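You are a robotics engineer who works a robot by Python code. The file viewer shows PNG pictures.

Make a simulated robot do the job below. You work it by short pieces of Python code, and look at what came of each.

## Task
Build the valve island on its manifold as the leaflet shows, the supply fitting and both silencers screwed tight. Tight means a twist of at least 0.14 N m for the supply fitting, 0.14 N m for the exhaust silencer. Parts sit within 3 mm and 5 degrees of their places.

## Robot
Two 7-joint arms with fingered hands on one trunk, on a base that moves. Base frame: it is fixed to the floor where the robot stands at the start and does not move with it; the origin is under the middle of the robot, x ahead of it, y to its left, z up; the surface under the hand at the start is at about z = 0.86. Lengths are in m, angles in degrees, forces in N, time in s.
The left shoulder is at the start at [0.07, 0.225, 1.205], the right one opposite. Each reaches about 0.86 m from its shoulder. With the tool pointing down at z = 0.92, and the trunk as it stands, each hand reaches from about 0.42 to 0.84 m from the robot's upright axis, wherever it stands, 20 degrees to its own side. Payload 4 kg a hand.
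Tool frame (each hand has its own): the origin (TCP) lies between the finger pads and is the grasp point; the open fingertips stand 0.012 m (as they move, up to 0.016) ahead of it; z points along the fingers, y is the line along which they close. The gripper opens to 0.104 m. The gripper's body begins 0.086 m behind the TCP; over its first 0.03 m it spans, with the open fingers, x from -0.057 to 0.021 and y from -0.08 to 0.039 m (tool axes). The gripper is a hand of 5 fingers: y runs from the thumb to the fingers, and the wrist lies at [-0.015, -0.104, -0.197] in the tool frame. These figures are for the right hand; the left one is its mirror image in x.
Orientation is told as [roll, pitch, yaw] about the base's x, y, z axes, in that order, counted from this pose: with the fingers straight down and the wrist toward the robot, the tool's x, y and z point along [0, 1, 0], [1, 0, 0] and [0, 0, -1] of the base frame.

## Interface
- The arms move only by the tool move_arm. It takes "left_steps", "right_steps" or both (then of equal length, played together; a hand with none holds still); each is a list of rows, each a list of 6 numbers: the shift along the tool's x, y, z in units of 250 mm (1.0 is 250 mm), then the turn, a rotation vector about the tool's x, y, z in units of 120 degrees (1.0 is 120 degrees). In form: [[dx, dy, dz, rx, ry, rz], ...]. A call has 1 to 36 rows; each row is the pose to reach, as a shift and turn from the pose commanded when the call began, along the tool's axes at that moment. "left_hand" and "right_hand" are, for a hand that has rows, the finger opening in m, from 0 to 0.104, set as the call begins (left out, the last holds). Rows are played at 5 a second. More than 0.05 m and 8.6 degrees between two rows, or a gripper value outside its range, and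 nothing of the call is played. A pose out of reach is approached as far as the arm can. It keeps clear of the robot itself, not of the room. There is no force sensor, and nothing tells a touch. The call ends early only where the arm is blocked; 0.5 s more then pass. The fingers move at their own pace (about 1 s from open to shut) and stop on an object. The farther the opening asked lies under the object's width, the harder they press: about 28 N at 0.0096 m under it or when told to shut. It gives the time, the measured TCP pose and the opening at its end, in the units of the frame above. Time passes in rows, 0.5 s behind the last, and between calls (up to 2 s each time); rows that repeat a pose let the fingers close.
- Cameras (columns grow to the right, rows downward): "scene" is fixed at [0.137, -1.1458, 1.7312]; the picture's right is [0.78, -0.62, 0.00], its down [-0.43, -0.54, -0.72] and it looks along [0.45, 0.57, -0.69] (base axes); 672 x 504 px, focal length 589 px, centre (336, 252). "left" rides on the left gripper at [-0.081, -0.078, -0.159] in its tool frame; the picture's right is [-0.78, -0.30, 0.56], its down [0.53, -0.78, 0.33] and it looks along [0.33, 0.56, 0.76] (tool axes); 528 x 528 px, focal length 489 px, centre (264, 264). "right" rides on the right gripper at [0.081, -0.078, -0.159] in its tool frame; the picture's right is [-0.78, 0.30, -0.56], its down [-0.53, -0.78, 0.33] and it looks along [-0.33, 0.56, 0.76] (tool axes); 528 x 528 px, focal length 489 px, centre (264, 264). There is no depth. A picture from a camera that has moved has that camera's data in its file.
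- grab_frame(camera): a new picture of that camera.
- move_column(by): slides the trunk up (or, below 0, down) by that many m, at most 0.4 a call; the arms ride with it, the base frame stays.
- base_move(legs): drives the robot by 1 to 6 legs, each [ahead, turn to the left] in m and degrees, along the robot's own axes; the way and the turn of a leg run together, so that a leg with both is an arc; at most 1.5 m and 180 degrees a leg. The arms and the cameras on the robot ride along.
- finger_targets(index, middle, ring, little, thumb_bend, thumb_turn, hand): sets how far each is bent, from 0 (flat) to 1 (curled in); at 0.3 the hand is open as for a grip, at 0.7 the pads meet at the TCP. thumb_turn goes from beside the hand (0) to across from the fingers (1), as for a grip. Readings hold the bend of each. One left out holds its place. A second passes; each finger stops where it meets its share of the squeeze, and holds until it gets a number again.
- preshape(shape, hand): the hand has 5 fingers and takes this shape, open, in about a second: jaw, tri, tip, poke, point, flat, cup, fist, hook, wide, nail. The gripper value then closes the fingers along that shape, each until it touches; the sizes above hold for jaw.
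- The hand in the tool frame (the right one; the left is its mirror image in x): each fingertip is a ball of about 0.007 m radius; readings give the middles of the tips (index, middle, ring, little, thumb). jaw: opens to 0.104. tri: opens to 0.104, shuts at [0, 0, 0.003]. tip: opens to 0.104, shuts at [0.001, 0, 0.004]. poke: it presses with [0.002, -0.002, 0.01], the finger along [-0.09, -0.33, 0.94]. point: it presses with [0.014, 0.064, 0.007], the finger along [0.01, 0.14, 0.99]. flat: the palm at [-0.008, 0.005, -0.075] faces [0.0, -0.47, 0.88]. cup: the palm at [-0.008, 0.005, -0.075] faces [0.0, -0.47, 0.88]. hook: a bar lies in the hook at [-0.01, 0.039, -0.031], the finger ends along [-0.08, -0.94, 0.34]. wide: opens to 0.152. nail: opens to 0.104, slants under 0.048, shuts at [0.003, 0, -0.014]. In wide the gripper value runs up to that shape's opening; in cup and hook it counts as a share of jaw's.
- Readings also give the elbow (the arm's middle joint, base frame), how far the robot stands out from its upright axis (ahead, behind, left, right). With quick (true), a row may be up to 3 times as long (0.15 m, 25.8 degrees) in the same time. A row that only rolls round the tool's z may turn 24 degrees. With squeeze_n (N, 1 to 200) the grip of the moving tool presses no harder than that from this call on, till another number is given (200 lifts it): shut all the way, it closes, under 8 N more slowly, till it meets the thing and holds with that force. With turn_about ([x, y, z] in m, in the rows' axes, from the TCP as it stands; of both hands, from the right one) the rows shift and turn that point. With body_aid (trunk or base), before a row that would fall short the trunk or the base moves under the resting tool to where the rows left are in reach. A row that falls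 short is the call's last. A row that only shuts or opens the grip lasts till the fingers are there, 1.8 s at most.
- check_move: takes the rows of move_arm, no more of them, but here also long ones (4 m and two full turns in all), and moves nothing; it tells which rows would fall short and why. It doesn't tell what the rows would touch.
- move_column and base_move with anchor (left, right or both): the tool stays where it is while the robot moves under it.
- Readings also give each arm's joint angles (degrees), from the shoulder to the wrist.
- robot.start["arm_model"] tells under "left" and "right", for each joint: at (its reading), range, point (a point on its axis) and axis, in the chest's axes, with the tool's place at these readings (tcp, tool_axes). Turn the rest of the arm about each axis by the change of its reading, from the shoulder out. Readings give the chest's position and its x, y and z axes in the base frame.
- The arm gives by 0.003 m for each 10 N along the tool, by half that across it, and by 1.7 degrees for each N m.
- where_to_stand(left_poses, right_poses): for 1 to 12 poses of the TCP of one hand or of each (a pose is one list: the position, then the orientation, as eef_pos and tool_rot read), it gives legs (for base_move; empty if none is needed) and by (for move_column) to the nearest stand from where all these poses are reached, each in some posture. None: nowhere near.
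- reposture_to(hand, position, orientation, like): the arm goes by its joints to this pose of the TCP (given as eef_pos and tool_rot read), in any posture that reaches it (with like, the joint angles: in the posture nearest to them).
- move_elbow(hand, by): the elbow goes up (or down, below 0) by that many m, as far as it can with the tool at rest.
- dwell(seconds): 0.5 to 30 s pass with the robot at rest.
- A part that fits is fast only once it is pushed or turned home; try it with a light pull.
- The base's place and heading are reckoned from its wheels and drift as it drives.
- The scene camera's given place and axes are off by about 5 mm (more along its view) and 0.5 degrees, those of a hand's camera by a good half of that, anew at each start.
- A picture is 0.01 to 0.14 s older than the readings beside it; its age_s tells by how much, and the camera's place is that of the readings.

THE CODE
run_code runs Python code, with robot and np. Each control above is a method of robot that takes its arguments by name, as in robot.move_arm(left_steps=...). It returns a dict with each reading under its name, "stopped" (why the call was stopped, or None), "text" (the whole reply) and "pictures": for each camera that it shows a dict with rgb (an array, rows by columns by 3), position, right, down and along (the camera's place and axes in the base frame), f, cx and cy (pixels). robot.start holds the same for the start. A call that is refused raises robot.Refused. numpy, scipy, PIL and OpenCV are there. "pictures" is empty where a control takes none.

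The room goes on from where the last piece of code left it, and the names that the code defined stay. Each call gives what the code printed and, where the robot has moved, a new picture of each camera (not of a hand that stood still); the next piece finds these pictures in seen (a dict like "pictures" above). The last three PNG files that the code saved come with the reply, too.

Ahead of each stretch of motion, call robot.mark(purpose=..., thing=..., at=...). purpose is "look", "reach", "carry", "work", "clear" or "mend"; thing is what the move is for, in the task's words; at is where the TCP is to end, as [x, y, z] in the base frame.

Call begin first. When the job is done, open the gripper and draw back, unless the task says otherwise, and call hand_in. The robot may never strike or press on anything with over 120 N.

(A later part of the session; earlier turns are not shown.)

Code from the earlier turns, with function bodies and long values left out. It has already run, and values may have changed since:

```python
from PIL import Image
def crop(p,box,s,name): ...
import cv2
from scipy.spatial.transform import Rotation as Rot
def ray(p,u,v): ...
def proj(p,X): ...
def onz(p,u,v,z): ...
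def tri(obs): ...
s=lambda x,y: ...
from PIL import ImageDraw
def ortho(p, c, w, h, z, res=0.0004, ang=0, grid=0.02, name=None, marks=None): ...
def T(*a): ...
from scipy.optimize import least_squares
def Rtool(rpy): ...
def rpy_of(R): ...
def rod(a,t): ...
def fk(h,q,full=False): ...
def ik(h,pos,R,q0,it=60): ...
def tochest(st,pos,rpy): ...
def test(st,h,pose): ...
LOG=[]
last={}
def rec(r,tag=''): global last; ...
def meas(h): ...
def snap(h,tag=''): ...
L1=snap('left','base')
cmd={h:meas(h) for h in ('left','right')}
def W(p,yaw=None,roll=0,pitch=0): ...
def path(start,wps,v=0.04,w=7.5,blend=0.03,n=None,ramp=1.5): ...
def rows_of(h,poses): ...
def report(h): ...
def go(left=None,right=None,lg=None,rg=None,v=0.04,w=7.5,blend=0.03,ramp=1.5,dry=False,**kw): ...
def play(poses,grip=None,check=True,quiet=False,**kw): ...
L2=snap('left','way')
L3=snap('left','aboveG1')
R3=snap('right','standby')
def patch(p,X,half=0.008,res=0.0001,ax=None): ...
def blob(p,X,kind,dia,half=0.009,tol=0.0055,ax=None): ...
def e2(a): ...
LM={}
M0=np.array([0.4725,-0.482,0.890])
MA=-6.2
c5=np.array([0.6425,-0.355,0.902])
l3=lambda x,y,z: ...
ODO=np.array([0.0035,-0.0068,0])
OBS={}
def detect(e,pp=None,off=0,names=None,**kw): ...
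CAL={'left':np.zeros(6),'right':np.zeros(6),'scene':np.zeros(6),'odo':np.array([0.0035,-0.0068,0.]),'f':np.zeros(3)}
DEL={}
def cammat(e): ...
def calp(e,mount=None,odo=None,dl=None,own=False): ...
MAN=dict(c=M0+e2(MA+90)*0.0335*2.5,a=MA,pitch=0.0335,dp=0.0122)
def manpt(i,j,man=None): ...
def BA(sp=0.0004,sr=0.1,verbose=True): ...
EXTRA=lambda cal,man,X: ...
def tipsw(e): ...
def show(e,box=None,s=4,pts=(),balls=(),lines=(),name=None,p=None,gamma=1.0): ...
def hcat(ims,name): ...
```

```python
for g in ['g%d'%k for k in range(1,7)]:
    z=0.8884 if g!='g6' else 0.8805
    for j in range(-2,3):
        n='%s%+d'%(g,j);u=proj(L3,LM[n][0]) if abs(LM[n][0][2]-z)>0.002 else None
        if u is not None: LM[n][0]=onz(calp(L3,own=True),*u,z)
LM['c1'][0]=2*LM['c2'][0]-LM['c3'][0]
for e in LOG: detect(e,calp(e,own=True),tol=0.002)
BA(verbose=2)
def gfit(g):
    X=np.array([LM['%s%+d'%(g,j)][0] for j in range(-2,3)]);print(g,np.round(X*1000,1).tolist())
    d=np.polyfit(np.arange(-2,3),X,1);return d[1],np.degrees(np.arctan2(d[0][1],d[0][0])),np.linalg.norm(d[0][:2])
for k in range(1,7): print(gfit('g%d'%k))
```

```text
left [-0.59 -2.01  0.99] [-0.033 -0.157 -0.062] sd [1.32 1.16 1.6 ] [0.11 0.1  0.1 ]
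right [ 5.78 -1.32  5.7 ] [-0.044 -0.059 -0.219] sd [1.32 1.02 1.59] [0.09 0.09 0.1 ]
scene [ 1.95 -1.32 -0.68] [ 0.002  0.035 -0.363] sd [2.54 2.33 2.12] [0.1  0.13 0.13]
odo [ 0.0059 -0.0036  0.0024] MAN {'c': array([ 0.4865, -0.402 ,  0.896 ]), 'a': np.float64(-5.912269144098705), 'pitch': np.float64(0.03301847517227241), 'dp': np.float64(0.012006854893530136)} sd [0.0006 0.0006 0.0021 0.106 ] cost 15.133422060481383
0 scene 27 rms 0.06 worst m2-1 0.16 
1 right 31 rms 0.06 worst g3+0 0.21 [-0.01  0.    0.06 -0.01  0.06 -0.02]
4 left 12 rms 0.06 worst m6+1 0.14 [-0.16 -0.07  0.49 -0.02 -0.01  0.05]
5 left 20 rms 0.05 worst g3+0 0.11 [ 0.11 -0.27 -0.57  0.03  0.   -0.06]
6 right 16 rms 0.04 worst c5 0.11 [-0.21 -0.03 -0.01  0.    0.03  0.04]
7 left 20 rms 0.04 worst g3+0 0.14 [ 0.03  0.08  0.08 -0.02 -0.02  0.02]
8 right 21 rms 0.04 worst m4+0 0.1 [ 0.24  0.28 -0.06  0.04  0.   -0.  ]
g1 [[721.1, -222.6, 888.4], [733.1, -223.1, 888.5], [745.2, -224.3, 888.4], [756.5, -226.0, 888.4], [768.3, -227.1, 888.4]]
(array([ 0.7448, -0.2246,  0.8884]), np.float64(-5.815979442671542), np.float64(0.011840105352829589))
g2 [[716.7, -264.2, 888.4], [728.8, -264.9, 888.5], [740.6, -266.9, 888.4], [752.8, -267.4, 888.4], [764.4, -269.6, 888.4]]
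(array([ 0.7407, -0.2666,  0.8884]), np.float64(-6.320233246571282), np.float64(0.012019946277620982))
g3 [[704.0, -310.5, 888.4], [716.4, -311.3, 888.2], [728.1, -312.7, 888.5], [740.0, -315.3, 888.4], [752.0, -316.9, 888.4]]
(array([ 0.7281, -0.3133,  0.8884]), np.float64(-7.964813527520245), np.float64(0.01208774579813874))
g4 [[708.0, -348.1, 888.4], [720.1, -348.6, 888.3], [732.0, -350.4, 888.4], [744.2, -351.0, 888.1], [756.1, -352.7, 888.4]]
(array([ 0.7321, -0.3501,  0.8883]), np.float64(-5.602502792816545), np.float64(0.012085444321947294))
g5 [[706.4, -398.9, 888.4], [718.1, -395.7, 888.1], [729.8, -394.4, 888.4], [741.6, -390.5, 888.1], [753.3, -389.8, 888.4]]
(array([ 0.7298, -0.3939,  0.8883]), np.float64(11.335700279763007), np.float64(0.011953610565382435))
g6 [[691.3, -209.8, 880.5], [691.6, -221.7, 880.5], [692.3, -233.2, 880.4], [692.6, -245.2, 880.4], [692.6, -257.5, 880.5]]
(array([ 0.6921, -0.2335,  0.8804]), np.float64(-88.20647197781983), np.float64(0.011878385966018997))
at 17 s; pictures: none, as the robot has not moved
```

```python
from scipy.ndimage import map_coordinates
def rectm(L,Wd,step=0.0015,m=0.001,cx=0):
    P_=[];N=[]
    for s_ in (-1,1):
        for x in np.arange(-L/2+m,L/2-m+1e-9,step): P_.append([x+cx,s_*Wd/2,0]);N.append([0,s_,0])
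        for y in np.arange(-Wd/2+m,Wd/2-m+1e-9,step*0.6): P_.append([s_*L/2+cx,y,0]);N.append([s_,0,0])
    return np.array(P_),np.array(N,float)
def circm(cx,d,n=16,hole=True,cy=0,z=0):
    t=np.arange(n)*2*np.pi/n;N=np.c_[np.cos(t),np.sin(t),0*t];return N*d/2+[cx,cy,z],(-N if hole else N)
def catm(*ms): return np.vstack([m[0] for m in ms]),np.vstack([m[1] for m in ms])
def gmodel(L=0.064,Wd=0.018,d1=0.005,d2=0.0065,hp=0.024): return catm(rectm(L,Wd),*[circm(0.012*j,d2) for j in (-1,0,1)],circm(hp,d1),circm(-hp,d1))
def Rp(x): return Rot.from_euler('xyz',x[3:6],degrees=True).as_matrix()
def samp(p,X):
    u=proj(p,X)-0.5;im=p['rgb'].astype(float)
    c=np.stack([map_coordinates(im[...,k],[u[...,1],u[...,0]],order=1,cval=-999) for k in range(3)],-1);return c
isgreen=lambda c:(c[...,1]-(c[...,0]+c[...,2])/2>35)
def edges(p,x,model,test,rng,ctol=30,cmin=28):
    R=Rp(x);X=model[0]@R.T+x[:3];N=model[1]@R.T;t=np.linspace(-rng,rng,41)
    c=samp(p,X[:,None]+t[None,:,None]*N[:,None]);ci=c[:,:3].mean(1);ok=test(ci)&(c.min((1,2))>-1)
    if ok.sum()<5: return [],[]
    top=np.median(ci[ok],0);ok&=np.linalg.norm(ci-top,axis=1)<ctol
    idx=[];E=[]
    for k in np.where(ok)[0]:
        d=np.linalg.norm(c[k]-ci[k],axis=1);j0=np.argmax(d>cmin)
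        if d.max()<=cmin: continue
        mpp=np.linalg.norm(X[k]-p['position'])/p['f'];j1=min(40,j0+int(np.ceil(2.0*mpp/(t[1]-t[0]))))
        h=d[:j1+1].max()/2;j=np.argmax(d>h)
        if j<2 or j0>37: continue
        tt=t[j-1]+(t[j]-t[j-1])*(h-d[j-1])/(d[j]-d[j-1]);idx.append(k);E.append(proj(p,X[k]+tt*N[k]))
    return np.array(idx),np.array(E)
def fit(ps,x0,mf,test,free=(0,1,5),shape=(),rngs=(0.003,0.002,0.0013,0.0013),prior=None,quiet=False,**kw):
    if isinstance(ps,dict): ps=[ps]
    x=np.array(x0,float);free=list(free);sh=np.array(shape,float);sc=np.array([1e-3]*3+[1.]*3)
    for rng in rngs:
        ob=[edges(p,x,mf(*sh),test,rng,**kw) for p in ps]
        def res(v):
            y=x.copy();y[free]=v[:len(free)]*sc[free];m=mf(*(v[len(free):]*1e-3));R=Rp(y);o=[]
            for p,(idx,E) in zip(ps,ob):
                if len(idx)==0: continue
                X=m[0][idx]@R.T+y[:3];Tg=np.cross([0,0,1.],m[1][idx])@R.T;u=proj(p,X);tg=proj(p,X+1e-4*Tg)-u;tg/=np.linalg.norm(tg,axis=1)[:,None]
                o.append((E-u)[:,0]*tg[:,1]-(E-u)[:,1]*tg[:,0])
            if prior is not None: o.append(0.3*((y-np.array(x0))/np.array(prior))[free])
            return np.concatenate(o)
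        s_=least_squares(res,np.r_[x[free]/sc[free],sh*1e3],loss='cauchy',f_scale=0.35 if rng<0.0015 else 1.5);x[free]=s_.x[:len(free)]*sc[free];sh=s_.x[len(free):]*1e-3
    if not quiet: print('fit',np.round(x[:3]*1e3,2),np.round(x[3:],2),'n',len(s_.fun),'med %.2f'%np.median(np.abs(s_.fun)),'inl %.2f'%(np.abs(s_.fun)<0.5).mean(),np.round(sh*1e3,2) if len(sh) else '')
    return (x,sh) if len(sh) else x
def rectm(L,Wd,nl=40,nw=14,m=0.001,cx=0):
    P_=[];N=[]
    for s_ in (-1,1):
        for x in np.linspace(-L/2+m,L/2-m,nl): P_.append([x+cx,s_*Wd/2,0]);N.append([0,s_,0])
        for y in np.linspace(-Wd/2+m,Wd/2-m,nw): P_.append([s_*L/2+cx,y,0]);N.append([s_,0,0])
    return np.array(P_),np.array(N,float)
G={1:[0.7448,-0.2243,0.8884,0,0,-5.8],2:[0.7407,-0.2663,0.8884,0,0,-6],3:[0.7281,-0.313,0.8884,0,0,-7],4:[0.7321,-0.3501,0.8884,0,0,-5.8],5:[0.7298,-0.3935,0.8884,0,0,11.3],6:[0.6921,-0.2335,0.8804,0,0,-88.2]}
p3=calp(L3,own=True);p0=calp(LOG[1],own=True);p1=calp(L1,own=True)
for k in (2,6): fit([p3,p0],G[k],gmodel,isgreen,free=(0,1,2,5),shape=(0.064,0.018,0.005,0.0065,0.024))
for k in G: G[k]=fit([p3,p0]+([p1] if k in(3,4,5) else []),G[k],gmodel,isgreen,free=(0,1,2,5))
def mp(x,mf): return mf()[0]@Rp(x).T+x[:3]
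def dots(im,p,X,box,s,col=(255,0,255)):
    d=ImageDraw.Draw(im)
    for u in (proj(p,X)-box[:2])*s: d.ellipse([u[0]-1,u[1]-1,u[0]+1,u[1]+1],fill=col)
    return im
box=(230,280,480,480);im=show(L3,box,5.5,p=p3)
for k in G: dots(im,p3,mp(G[k],gmodel),box,5.5)
im.save('a.png')
show(R3,(170,50,350,250),6,name='b.png')
```

```text
fit [ 740.89 -266.18  888.64] [ 0.    0.   -5.84] n 318 med 0.08 inl 0.99 [64.02 18.12  4.78  6.75 24.05]
fit [ 692.22 -233.17  880.8 ] [  0.     0.   -88.34] n 329 med 0.07 inl 1.00 [63.8  17.82  5.    7.04 24.  ]
fit [ 745.2  -224.38  888.68] [ 0.    0.   -5.85] n 294 med 0.10 inl 0.97 
fit [ 740.88 -266.17  888.65] [ 0.    0.   -5.85] n 322 med 0.10 inl 0.99 
fit [ 728.28 -312.81  888.51] [ 0.    0.   -6.86] n 511 med 0.10 inl 1.00 
fit [ 732.23 -349.82  888.5 ] [ 0.    0.   -5.91] n 519 med 0.09 inl 1.00 
fit [ 729.92 -393.13  888.48] [ 0.    0.   12.56] n 545 med 0.10 inl 1.00 
fit [ 692.23 -233.2   880.74] [  0.     0.   -88.34] n 328 med 0.17 inl 0.89
at 17 s; pictures: a.png, b.png
```

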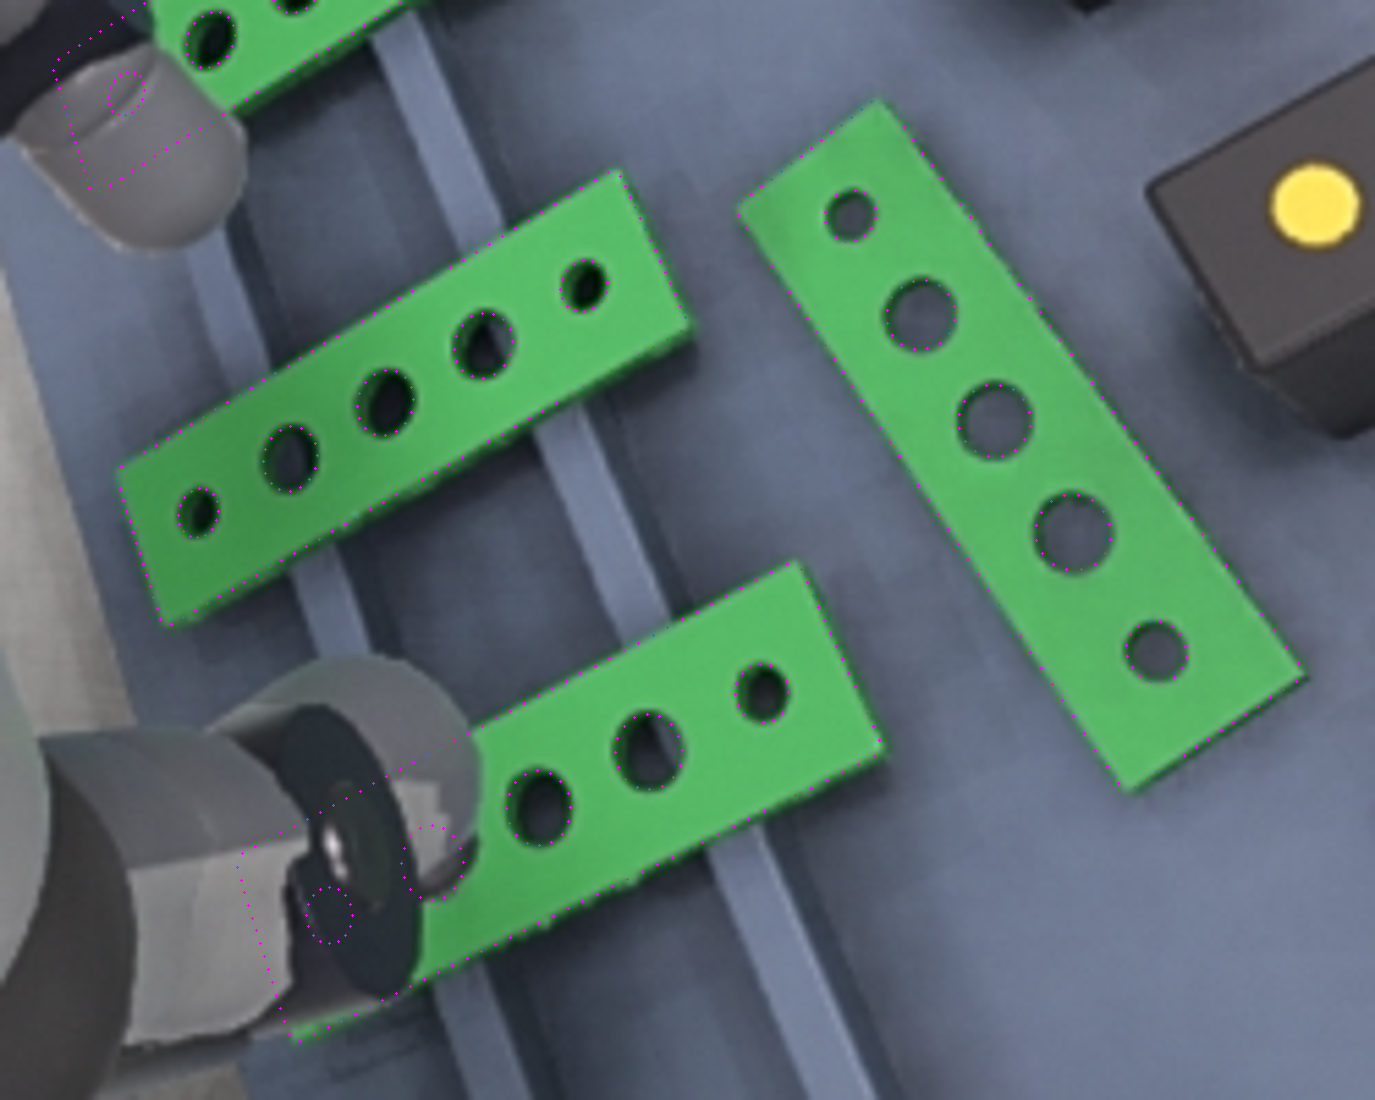

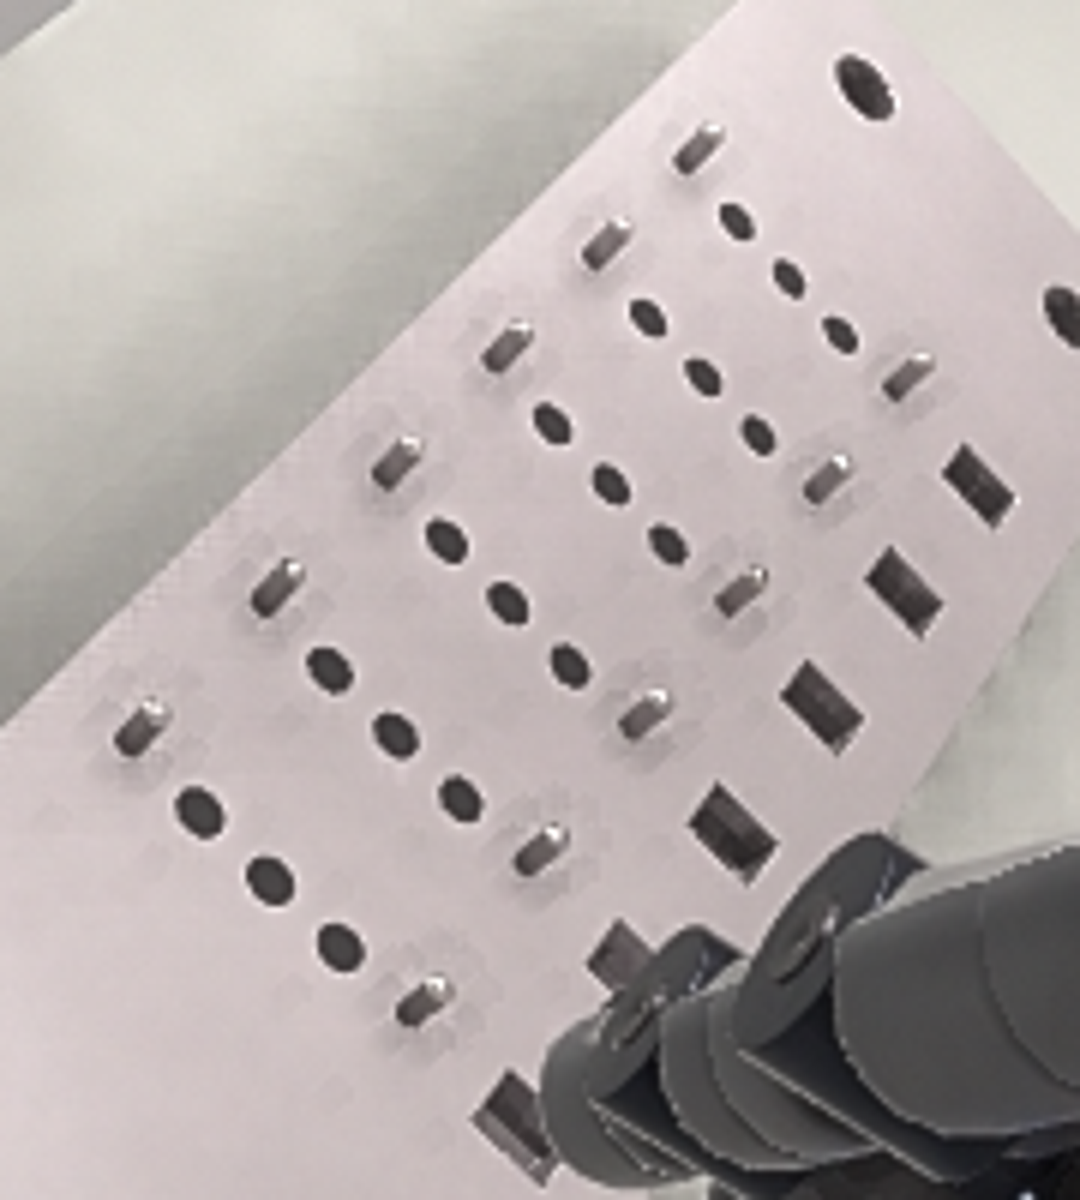

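```python
g=np.array(G[1]);yaw=g[5]-90
go(left=[W([g[0],g[1],0.915],yaw),W([g[0],g[1],0.8895],yaw)],lg=0.028,v=0.02,blend=0.015)
print(last['left_fingertips'])
e=snap('left','G1 around');p=calp(e)
x=fit(p,G[1],gmodel,isgreen,free=(0,1,2,5))
box=(150,220,450,500);im=show(e,box,4.5,balls=[(x_,0.007) for x_ in tipsw(e)[[0,4]]]);dots(im,p,mp(x,gmodel),box,4.5).save('a.png')
```

```text
left t 18.8 pos [ 0.7433 -0.2236  0.8901] [0.0, -0.1, -95.8] dev mm [-1.9  0.8  0.6] deg [-0.1   0.01  0.05] gap 0.0269 q [ 68.  39. -88.  52. 124. -66. -92.]
[[-0.0004, 0.0211, 0.0042], [0.0081, -0.0042, -0.0478], [0.0249, -0.0066, -0.0553], [0.036, -0.0075, -0.0606], [-0.0013, -0.0222, 0.0031]]
fit [ 744.74 -224.71  886.5 ] [ 0.    0.   -5.99] n 116 med 0.15 inl 0.82
at 19 s; pictures: scene, left, a.png
```

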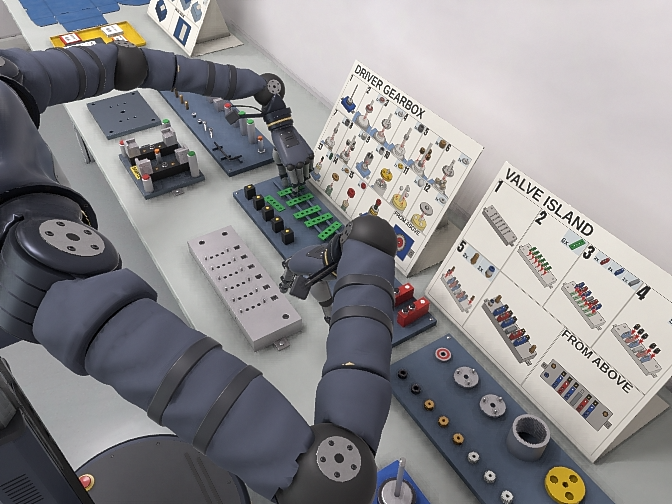

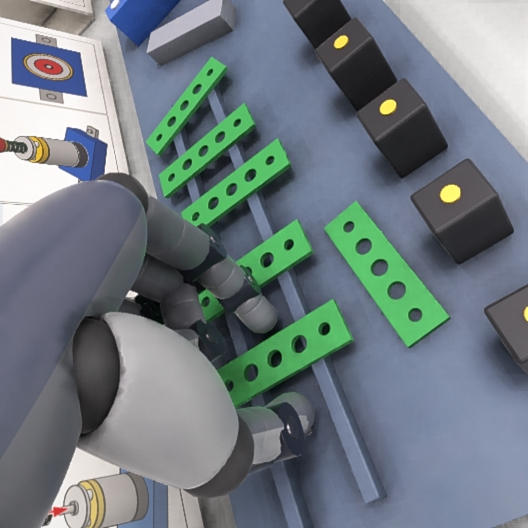

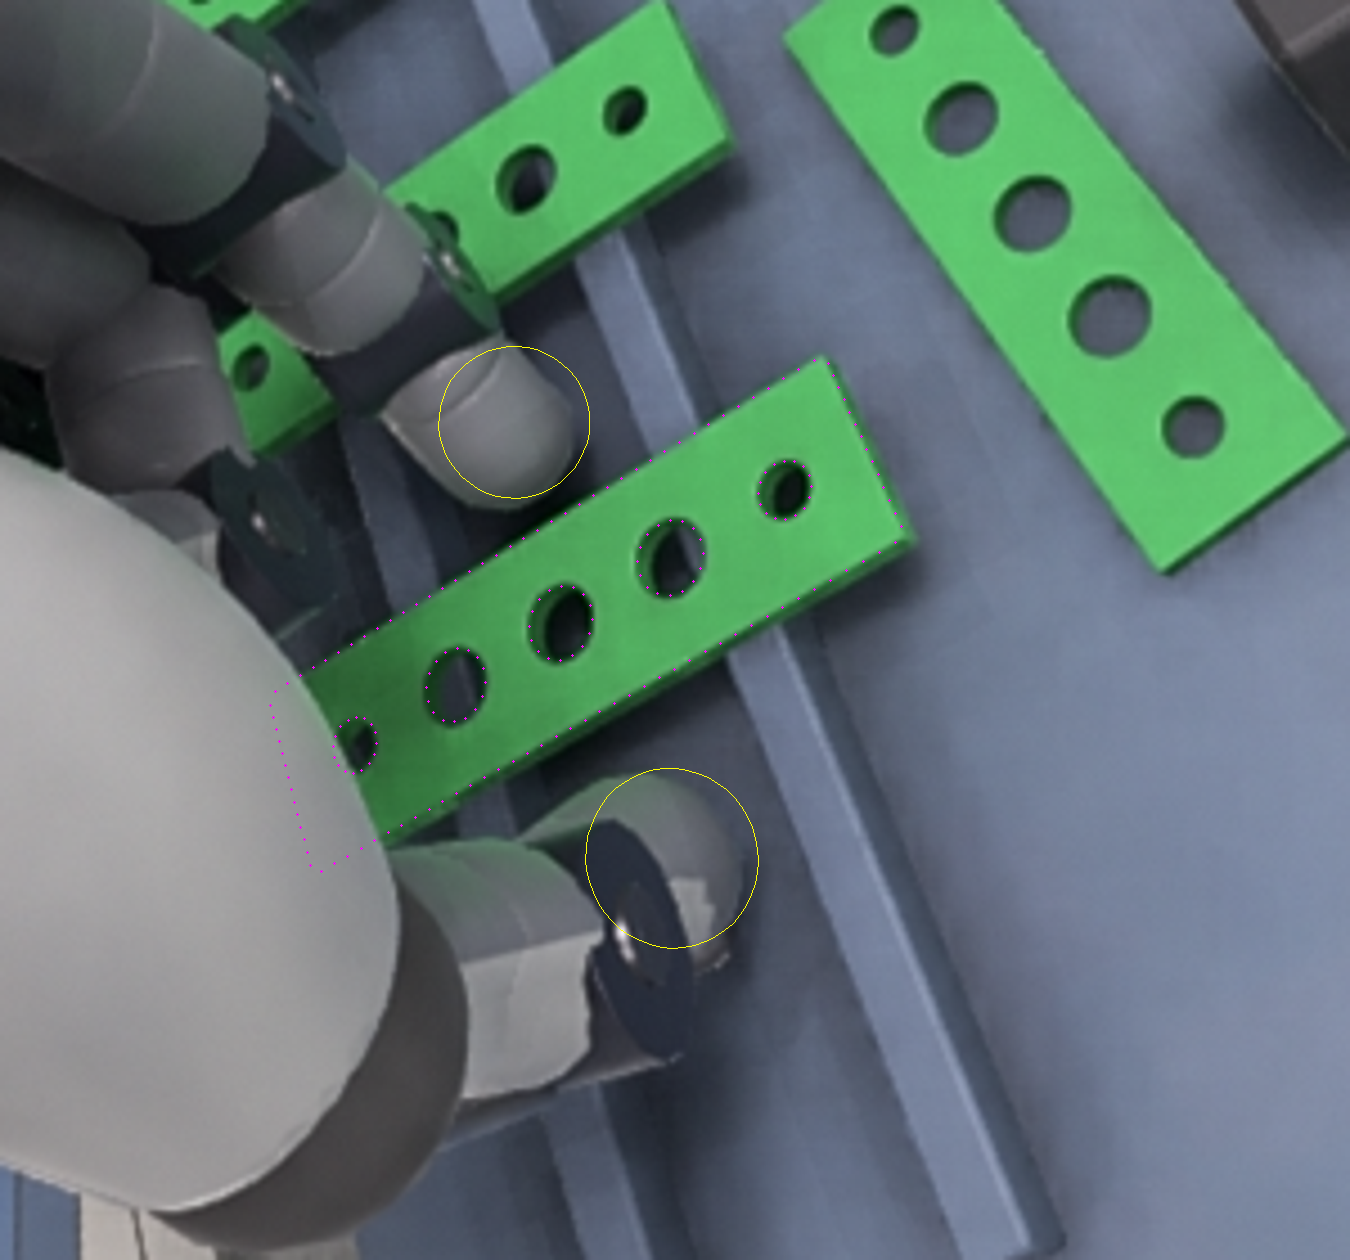

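```python
detect(e,calp(e),tol=0.002,names=['c','b','r']);print(OBS[e['i']].keys())
for k in (3,4,5,6): fit(p,G[k],gmodel,isgreen,free=(0,1,2,5),ctol=45)
def hold(h,g,n=1,**kw): return play({h:[cmd[h]]*n},{h:g},check=False,**kw)
hold('left',0,squeeze_n=8)
print(last['left_fingertips'])
e=snap('left','G1 closed');p=calp(e)
x=fit(p,G[1],gmodel,isgreen,free=(0,1,2,3,4,5),ctol=60)
im=show(e,box,4.5,balls=[(x_,0.007) for x_ in tipsw(e)[[0,4]]]);dots(im,p,mp(x,gmodel),box,4.5).save('a.png')
```

```text
dict_keys(['c2', 'c3', 'c4'])
fit [ 727.68 -312.76  886.94] [ 0.    0.   -6.85] n 172 med 0.12 inl 0.96 
fit [ 731.62 -349.69  886.98] [ 0.    0.   -5.83] n 188 med 0.13 inl 1.00 
fit [ 729.38 -393.21  886.83] [ 0.    0.   12.62] n 188 med 0.10 inl 1.00 
fit [ 691.7  -233.46  878.47] [  0.     0.   -88.35] n 188 med 0.19 inl 0.76 
left t 20.1 pos [ 0.743  -0.2237  0.8905] [0.0, -0.1, -95.8] dev mm [-2.2  0.7  1. ] deg [-0.1   0.01  0.05] gap 0.0125 q [ 68.  39. -88.  52. 124. -66. -92.]
[[-0.0009, 0.0112, 0.0038], [0.0085, -0.0032, -0.0504], [0.0253, -0.0071, -0.0593], [0.0349, -0.0076, -0.0657], [-0.0002, -0.0159, 0.003]]
fit [ 747.41 -225.3   882.06] [ 26.27 -12.07  -3.1 ] n 68 med 0.27 inl 0.62
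at 20 s; pictures: scene, left, a.png
```

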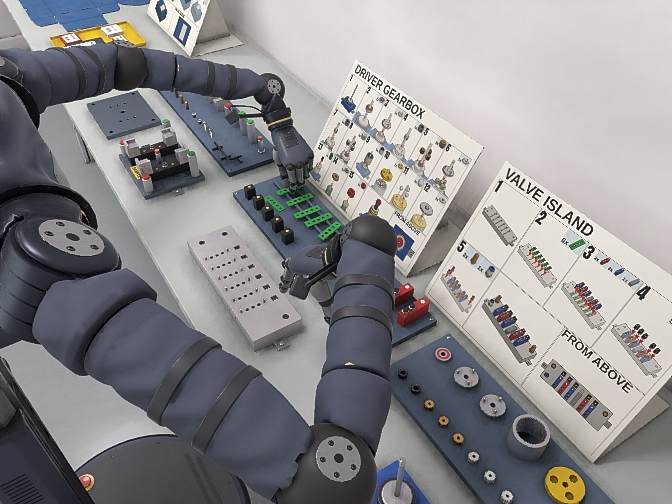

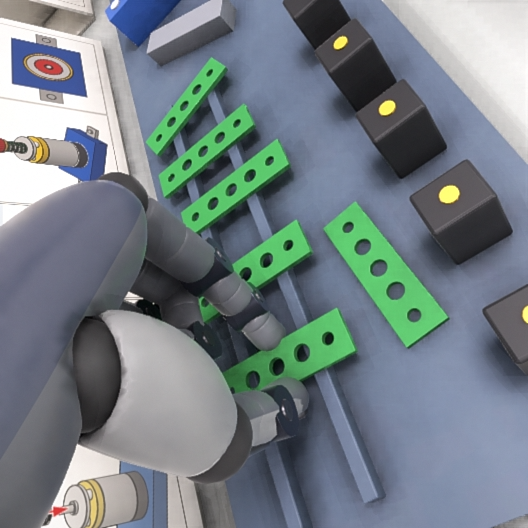

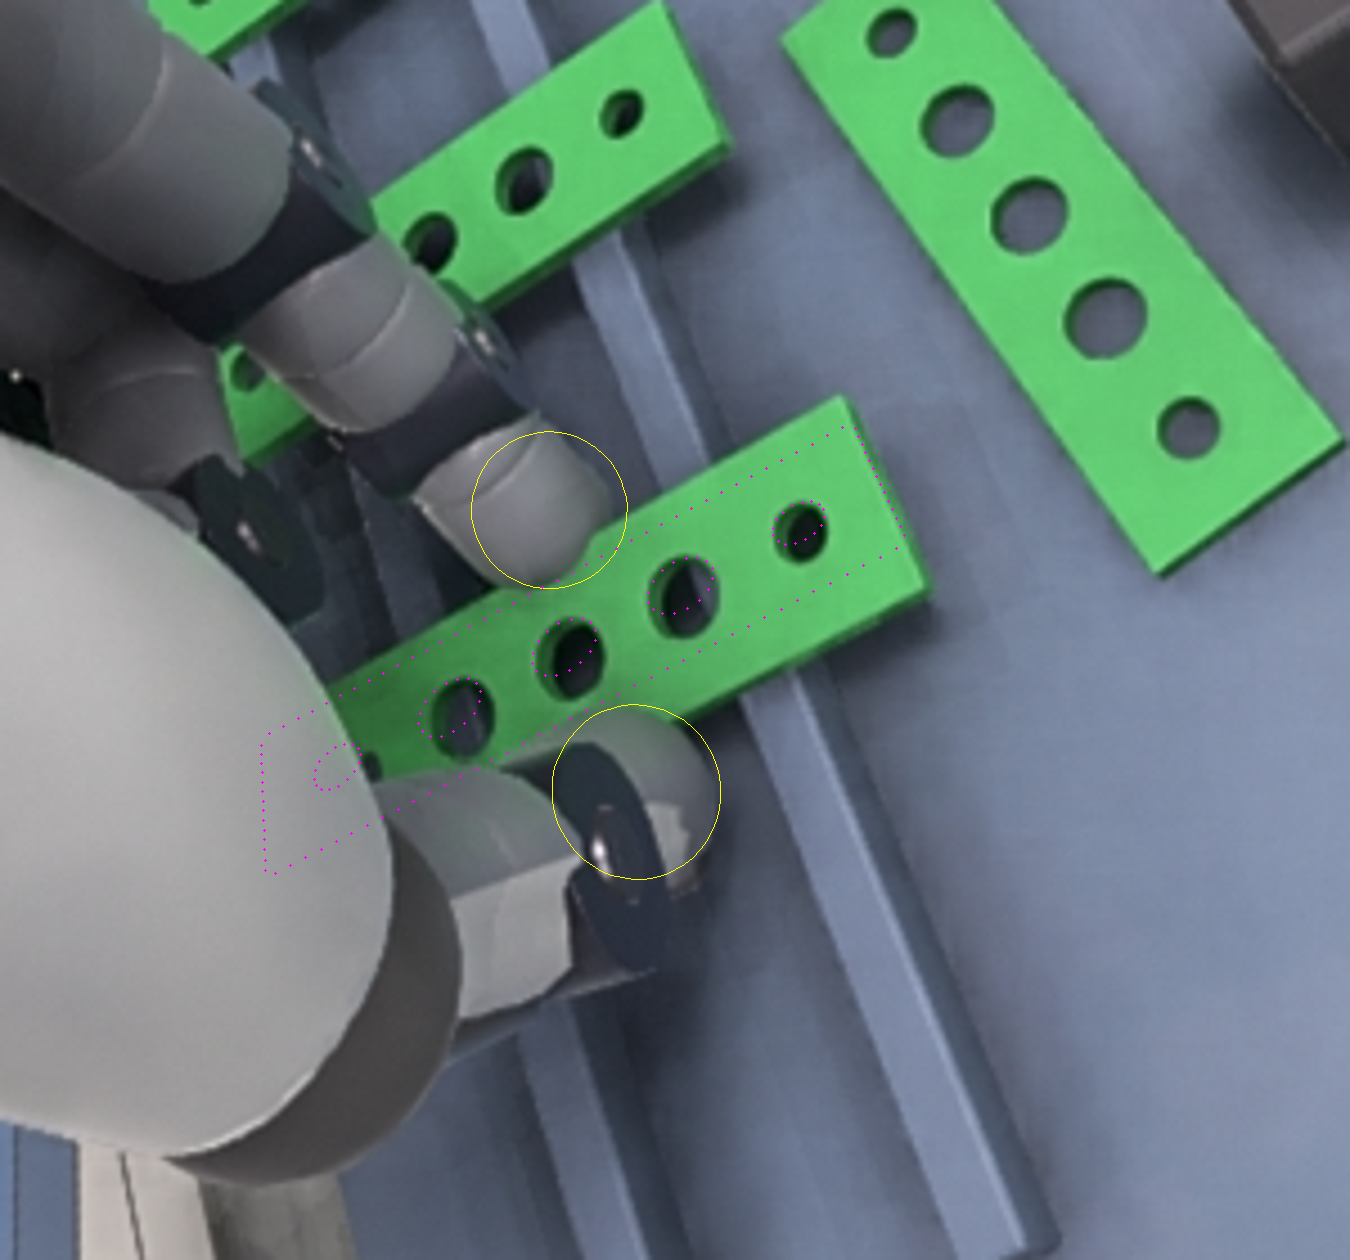

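```python
robot.mark(purpose='mend',thing='gasket',at=[0.745,-0.2235,0.8855])
def rel(h,d,dyaw=0): return (cmd[h][0]+np.array(d,float),Rot.from_euler('z',dyaw,degrees=True).as_matrix()@cmd[h][1])
t=rel('left',[0.001,0.001,-0.004])
play({'left':[cmd['left'],cmd['left'],t]},{'left':0.028})
hold('left',0,squeeze_n=8)
print(last['left_fingertips'])
e=snap('left','G1 closed2');p=calp(e)
for k in (3,4,5): fit(p,G[k],gmodel,isgreen,free=(0,1,2,5),ctol=45)
x=fit(p,np.array(G[1])+[0,0.002,-0.0017,0,0,0],gmodel,isgreen,free=(0,1,2,5),ctol=60)
im=show(e,box,4.5,balls=[(x_,0.007) for x_ in tipsw(e)[[0,4]]]);dots(im,p,mp(x,gmodel),box,4.5).save('a.png')
```

```text
left t 21.9 pos [ 0.7467 -0.2226  0.8863] [0.0, -0.1, -95.8] dev mm [0.5 0.8 0.8] deg [-0.1   0.01  0.05] gap 0.0279 q [ 67.  38. -88.  51. 124. -66. -92.]
left t 23.4 pos [ 0.747  -0.2223  0.8862] [0.0, -0.1, -95.8] dev mm [0.8 1.1 0.7] deg [-0.1   0.01  0.05] gap 0.0125 q [ 67.  38. -88.  51. 124. -66. -92.]
[[-0.0017, 0.0114, 0.004], [0.008, -0.0037, -0.0536], [0.0248, -0.0071, -0.06], [0.0356, -0.0074, -0.0671], [-0.0004, -0.0158, 0.0031]]
fit [ 727.99 -312.63  889.1 ] [ 0.    0.   -6.83] n 182 med 0.10 inl 0.94 
fit [ 732.   -349.75  888.98] [ 0.    0.   -5.93] n 188 med 0.11 inl 0.98 
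fit [ 729.7  -393.08  888.92] [ 0.   0.  12.6] n 188 med 0.08 inl 1.00 
fit [ 745.3  -219.82  888.4 ] [ 0.    0.   -7.82] n 116 med 0.18 inl 0.73
at 23 s; pictures: scene, left, a.png
```

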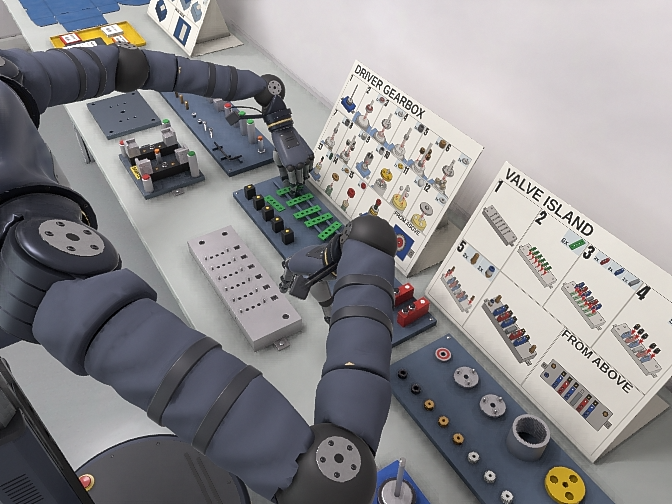

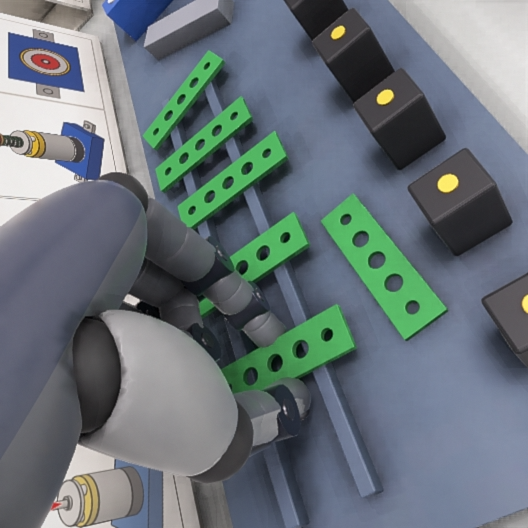

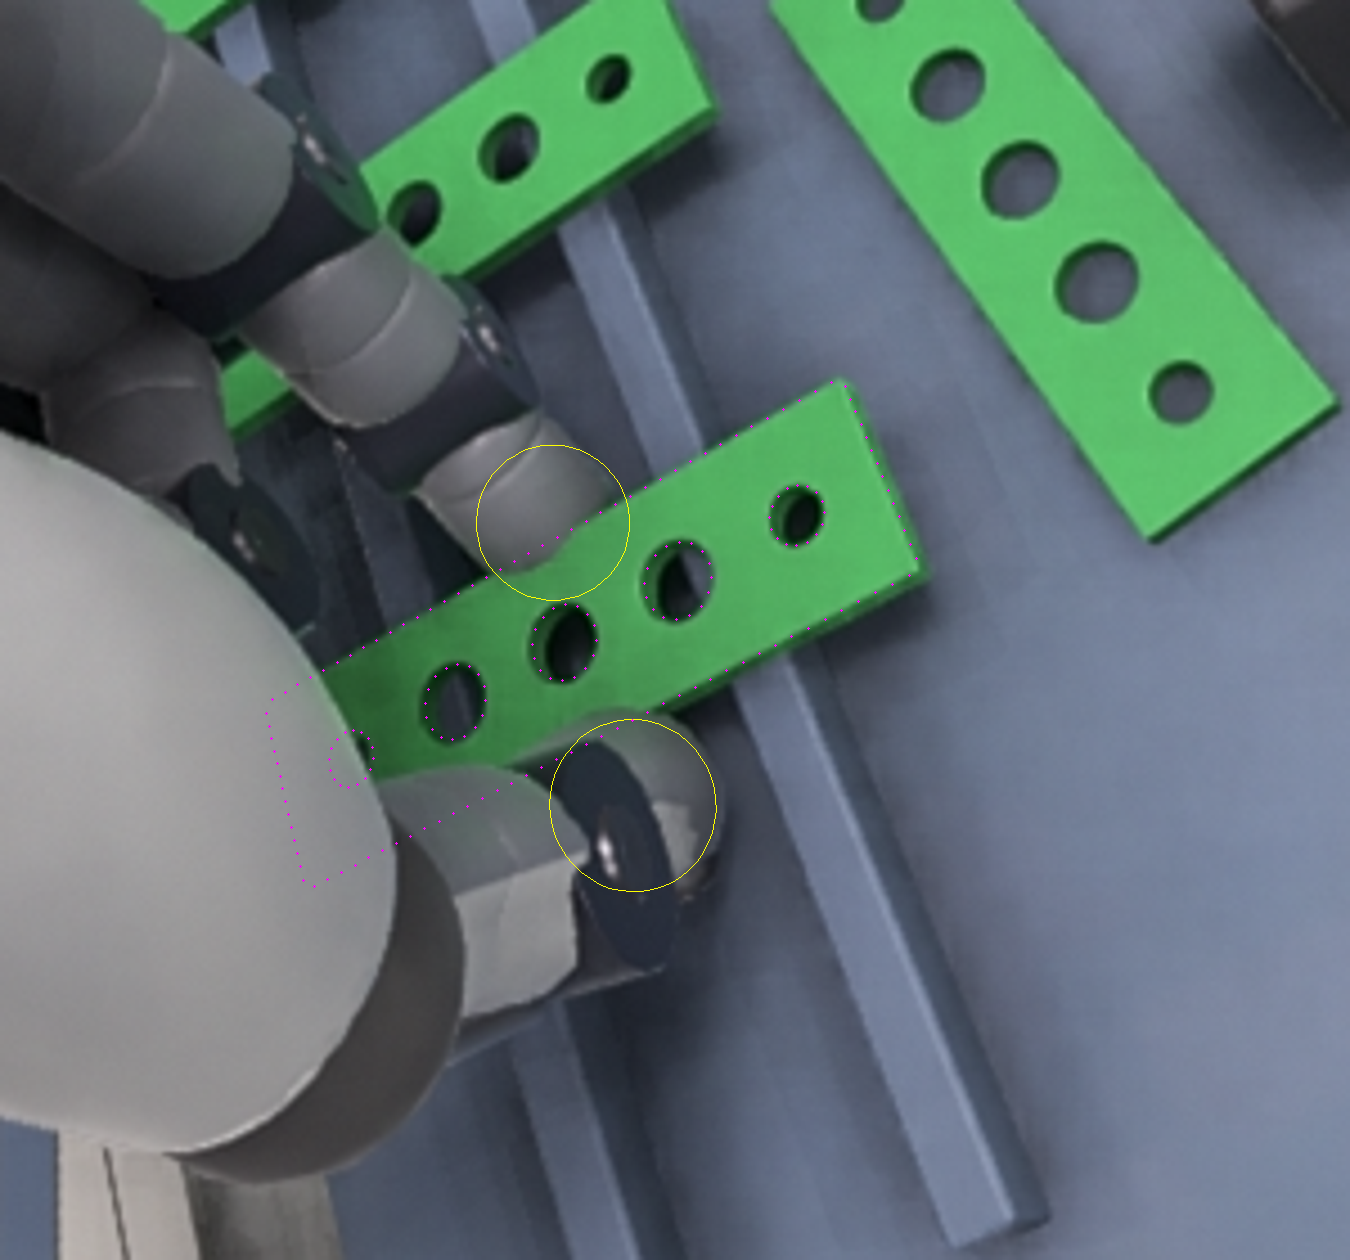

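```python
for e in LOG:
    if e['cam']=='left':
        print(e['i'],e['tag'],e['tp'],np.round(e['tR'].T@(e['position']-e['tp'])*1e3,2),np.round(np.degrees(Rot.from_matrix(e['tR'].T@cammat(e)@(LOG[2]['tR'].T@cammat(LOG[2])).T).as_rotvec()),2),e['age_s'])
for k in range(3):
    e_=robot.grab_frame(camera='left')['pictures']['left'];print(e_['position'],e_['along'],e_['age_s'])
print(last['text'])
```

```text
2 start [ 0.4402 -0.0294  1.1166] [ -81.06  -79.04 -158.5 ] [-0. -0. -0.] 0.062
4 base [ 0.5667 -0.4979  1.2058] [ -79.47  -78.34 -159.1 ] [-0.07  0.17  0.07] 0.088
5 way [ 0.5589 -0.3402  1.0807] [ -79.86  -78.85 -160.84] [-0.05  0.11  0.04] 0.085
7 aboveG1 [ 0.7247 -0.2348  0.9602] [ -81.44  -78.32 -159.7 ] [-0.05  0.03  0.07] 0.093
9 G1 around [ 0.7433 -0.2236  0.8901] [ -79.68  -78.58 -157.84] [-0.06 -0.02  0.  ] 0.092
10 G1 closed [ 0.743  -0.2237  0.8905] [ -79.68  -78.58 -157.94] [-0.06 -0.01 -0.  ] 0.091
11 G1 closed2 [ 0.747  -0.2223  0.8862] [ -82.07  -78.43 -160.44] [-0.03  0.04 -0.03] 0.088
[ 0.6733 -0.1357  1.0465] [ 0.2764 -0.5874 -0.7607] 0.088
[ 0.6733 -0.1357  1.0465] [ 0.2764 -0.5874 -0.7607] 0.088
[ 0.6733 -0.1357  1.0465] [ 0.2764 -0.5874 -0.7607] 0.088
t: 23.4
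left_eef_pos: [0.747, -0.2223, 0.8862]
left_tool_rot: [0.0, -0.1, -95.8]
left_finger_gap: 0.0125
left_shape: tip
left_bend: [0.65, 0.97, 0.98, 1.0, 0.64, 1.0]
left_fingertips: [[-0.0017, 0.0114, 0.004], [0.008, -0.0037, -0.0536], [0.0248, -0.0071, -0.06], [0.0356, -0.0074, -0.0671], [-0.0004, -0.0158, 0.0031]]
left_joint angles: [67.3, 38.3, -88.0, 50.8, 123.7, -65.8, -92.5]
left_elbow: [0.4913, -0.0452, 1.1934]
right_eef_pos: [0.4991, -0.6408, 1.0199]
right_tool_rot: [0.2, 0.0, 94.9]
right_finger_gap: 0.1035
right_shape: jaw
right_bend: [0.3, 0.3, 0.3, 0.3, 0.3, 0.97]
right_fingertips: [[0.0066, 0.0574, 0.0025], [-0.0111, 0.0589, 0.0041], [-0.0289, 0.0594, -0.0002], [-0.0427, 0.0567, -0.0186], [-0.0001, -0.0591, 0.002]]
right_joint angles: [54.7, 62.2, -63.2, 117.8, 103.0, -69.3, -53.8]
right_elbow: [0.2949, -0.9525, 1.2074]
left joints allow a turn about the tool's z of: [30.0, -40.0]
trunk travel left (down, up): [-0.794, 0.146]
robot x, y, heading: [0.1283, -0.4212, -5.5]
stands out: [0.654, 0.27, 0.477, 0.584]
chest position: [0.1309, -0.4245, 1.2989]
chest axes: [[0.9951, -0.0992, 0.0], [0.0992, 0.9951, 0.0001], [0.0, -0.0001, 1.0]]
at 23 s; pictures: none, as the robot has not moved
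```

```python
CP={4:[0.5667,-0.4979,1.2058],5:[0.56,-0.34,1.08],7:[0.725,-0.235,0.96],9:[g[0],g[1],0.8895],10:[g[0],g[1],0.8895],11:list(cmd['left'][0]),3:[0.4521,-0.9065,1.2906],6:[0.48,-0.76,1.13],8:[0.5,-0.64,1.02]}
for i,c in CP.items(): LOG[i]['cp']=np.array(c)
NOM={h:(np.array([sx*0.081,-0.078,-0.159]),Rot.from_matrix([e['tR'].T@cammat(e) for e in LOG if e['cam']==h]).mean().as_matrix()) for h,sx in (('left',-1),('right',1))}
def readpose(e):
    R=Rot.from_matrix([e['tR'],cammat(e)@NOM[e['cam']][1].T]).mean().as_matrix()
    return (e['tp']+e['position']-R@NOM[e['cam']][0])/2,R
OFF={}
def updoff():
    for h in ('left','right'):
        d={tuple(np.round(e['cp'],5)):readpose(e)[0]-e['cp'] for e in LOG if e['cam']==h and 'cp' in e and not e.get('contact')};d=np.array(list(d.values()))
        OFF[h]=np.median(d,0) if len(d)>8 else d.mean(0);print(h,len(d),'off',np.round(OFF[h]*1e3,2),'sd',np.round(d.std(0)*1e3,2))
updoff()
def toolpose(e,dl=None):
    p,R=readpose(e)
    if 'cp' in e and not e.get('contact'): p=0.7*(e['cp']+OFF[e['cam']])+0.3*p
    if dl is not None: p=p+dl[:3];R=Rot.from_rotvec(dl[3:]).as_matrix()@R
    return p,R
def camtool(h,m=None):
    m=CAL[h] if m is None else m;t,C=NOM[h];return t+C@m[:3],C@Rot.from_rotvec(m[3:6]).as_matrix()
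def calp(e,mount=None,odo=None,dl=None,own=False):
    m=CAL[e['cam']] if mount is None else mount
    if dl is None and own: dl=DEL.get(e['i'])
    d=dict(e)
    if e['cam']=='scene':
        C=cammat(e);U,_,Vt=np.linalg.svd(C);C=U@Vt;pos=e['position']+C@m[:3];C=C@Rot.from_rotvec(m[3:6]).as_matrix()
    else:
        if '_tp' not in e: e['_tp']=toolpose(e)
        tp,tR=e['_tp']
        if dl is not None: tp=tp+dl[:3];tR=Rot.from_rotvec(dl[3:]).as_matrix()@tR
        t,C=camtool(e['cam'],m);pos=tp+tR@t;C=tR@C;d['tp']=tp;d['tR']=tR
    if e['i']<3 or e['cam']=='scene':
        o=CAL['odo'] if odo is None else odo;Q=Rot.from_rotvec([0,0,o[2]]).as_matrix();c0=np.array([0.6,-0.4,0])
        pos=Q@(pos-c0)+c0+[o[0],o[1],0];C=Q@C
    d.update(position=pos,right=C[:,0],down=C[:,1],along=C[:,2]);return d
def snap(h,tag='',contact=False):
    rec(robot.grab_frame(camera=h),tag);e=LOG[-1]
    if h!='scene': e['cp']=cmd[h][0].copy();e['cR']=cmd[h][1].copy();e['contact']=contact
    return e
def toolcam(e):
    t,C=camtool(e['cam']);d=dict(e);d.update(position=t,right=C[:,0],down=C[:,1],along=C[:,2]);return d
for i in (9,11): detect(LOG[i],calp(LOG[i]),tol=0.003,names=['c','b','r','g3','g4','g5','g6','g2'])
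BA(sp=0.0005,sr=0.05,verbose=2)
ims=[show(e,b,s_,balls=[(x,0.007) for x in e['tips']],p=toolcam(e)) for e,b,s_ in ((L2,(220,270,340,450),6),(LOG[9],(220,270,340,450),6))];hcat(ims,'a.png')
ims=[show(e,b,s_,balls=[(x,0.007) for x in e['tips']],p=toolcam(e)) for e,b,s_ in ((LOG[2],(150,200,280,320),5.5),(R3,(248,200,378,320),5.5))];hcat(ims,'b.png')
```

```text
left 5 off [-0.48  0.76  0.83] sd [0.62 0.39 0.59]
right 3 off [-0.12 -1.08  0.66] sd [0.49 0.39 0.48]
left [-0.9  -1.7   0.79] [ 0.017 -0.169  0.024] sd [1.31 1.06 1.58] [0.09 0.08 0.09]
right [ 4.37 -0.69  4.82] [-0.095  0.012 -0.178] sd [1.32 1.04 1.59] [0.07 0.06 0.09]
scene [-0.67 -0.45 -2.02] [ 0.002  0.122 -0.314] sd [2.37 2.3  1.98] [0.1  0.12 0.11]
odo [ 0.0068 -0.0043  0.0029] MAN {'c': array([ 0.4862, -0.4023,  0.8953]), 'a': np.float64(-5.989680236071244), 'pitch': np.float64(0.033046271338082286), 'dp': np.float64(0.0120165254663085)} sd [0.0006 0.0006 0.0021 0.1041] cost 14.219530472747799
0 scene 27 rms 0.06 worst m2-1 0.15 
1 right 31 rms 0.06 worst g3+0 0.22 [ 0.01  0.    0.04 -0.01  0.01  0.  ]
4 left 12 rms 0.06 worst g4-1 0.15 [-0.2   0.01  0.1  -0.01  0.    0.03]
5 left 20 rms 0.04 worst r2 0.15 [ 0.03 -0.41  0.14 -0.01 -0.02 -0.05]
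6 right 16 rms 0.04 worst m3-1 0.1 [-0.19  0.03 -0.03  0.01  0.02  0.01]
7 left 27 rms 0.06 worst g3-1 0.22 [-0.55 -0.32 -0.12  0.01  0.    0.  ]
8 right 21 rms 0.04 worst m4+0 0.11 [ 0.29  0.22 -0.03  0.01 -0.01 -0.01]
9 left 21 rms 0.05 worst g5+0 0.15 [ 0.45  0.07 -0.12  0.01 -0.01  0.01]
11 left 21 rms 0.06 worst g3-1 0.15 [ 0.17  0.4   0.01 -0.    0.01  0.01]
at 23 s; pictures: a.png, b.png
```

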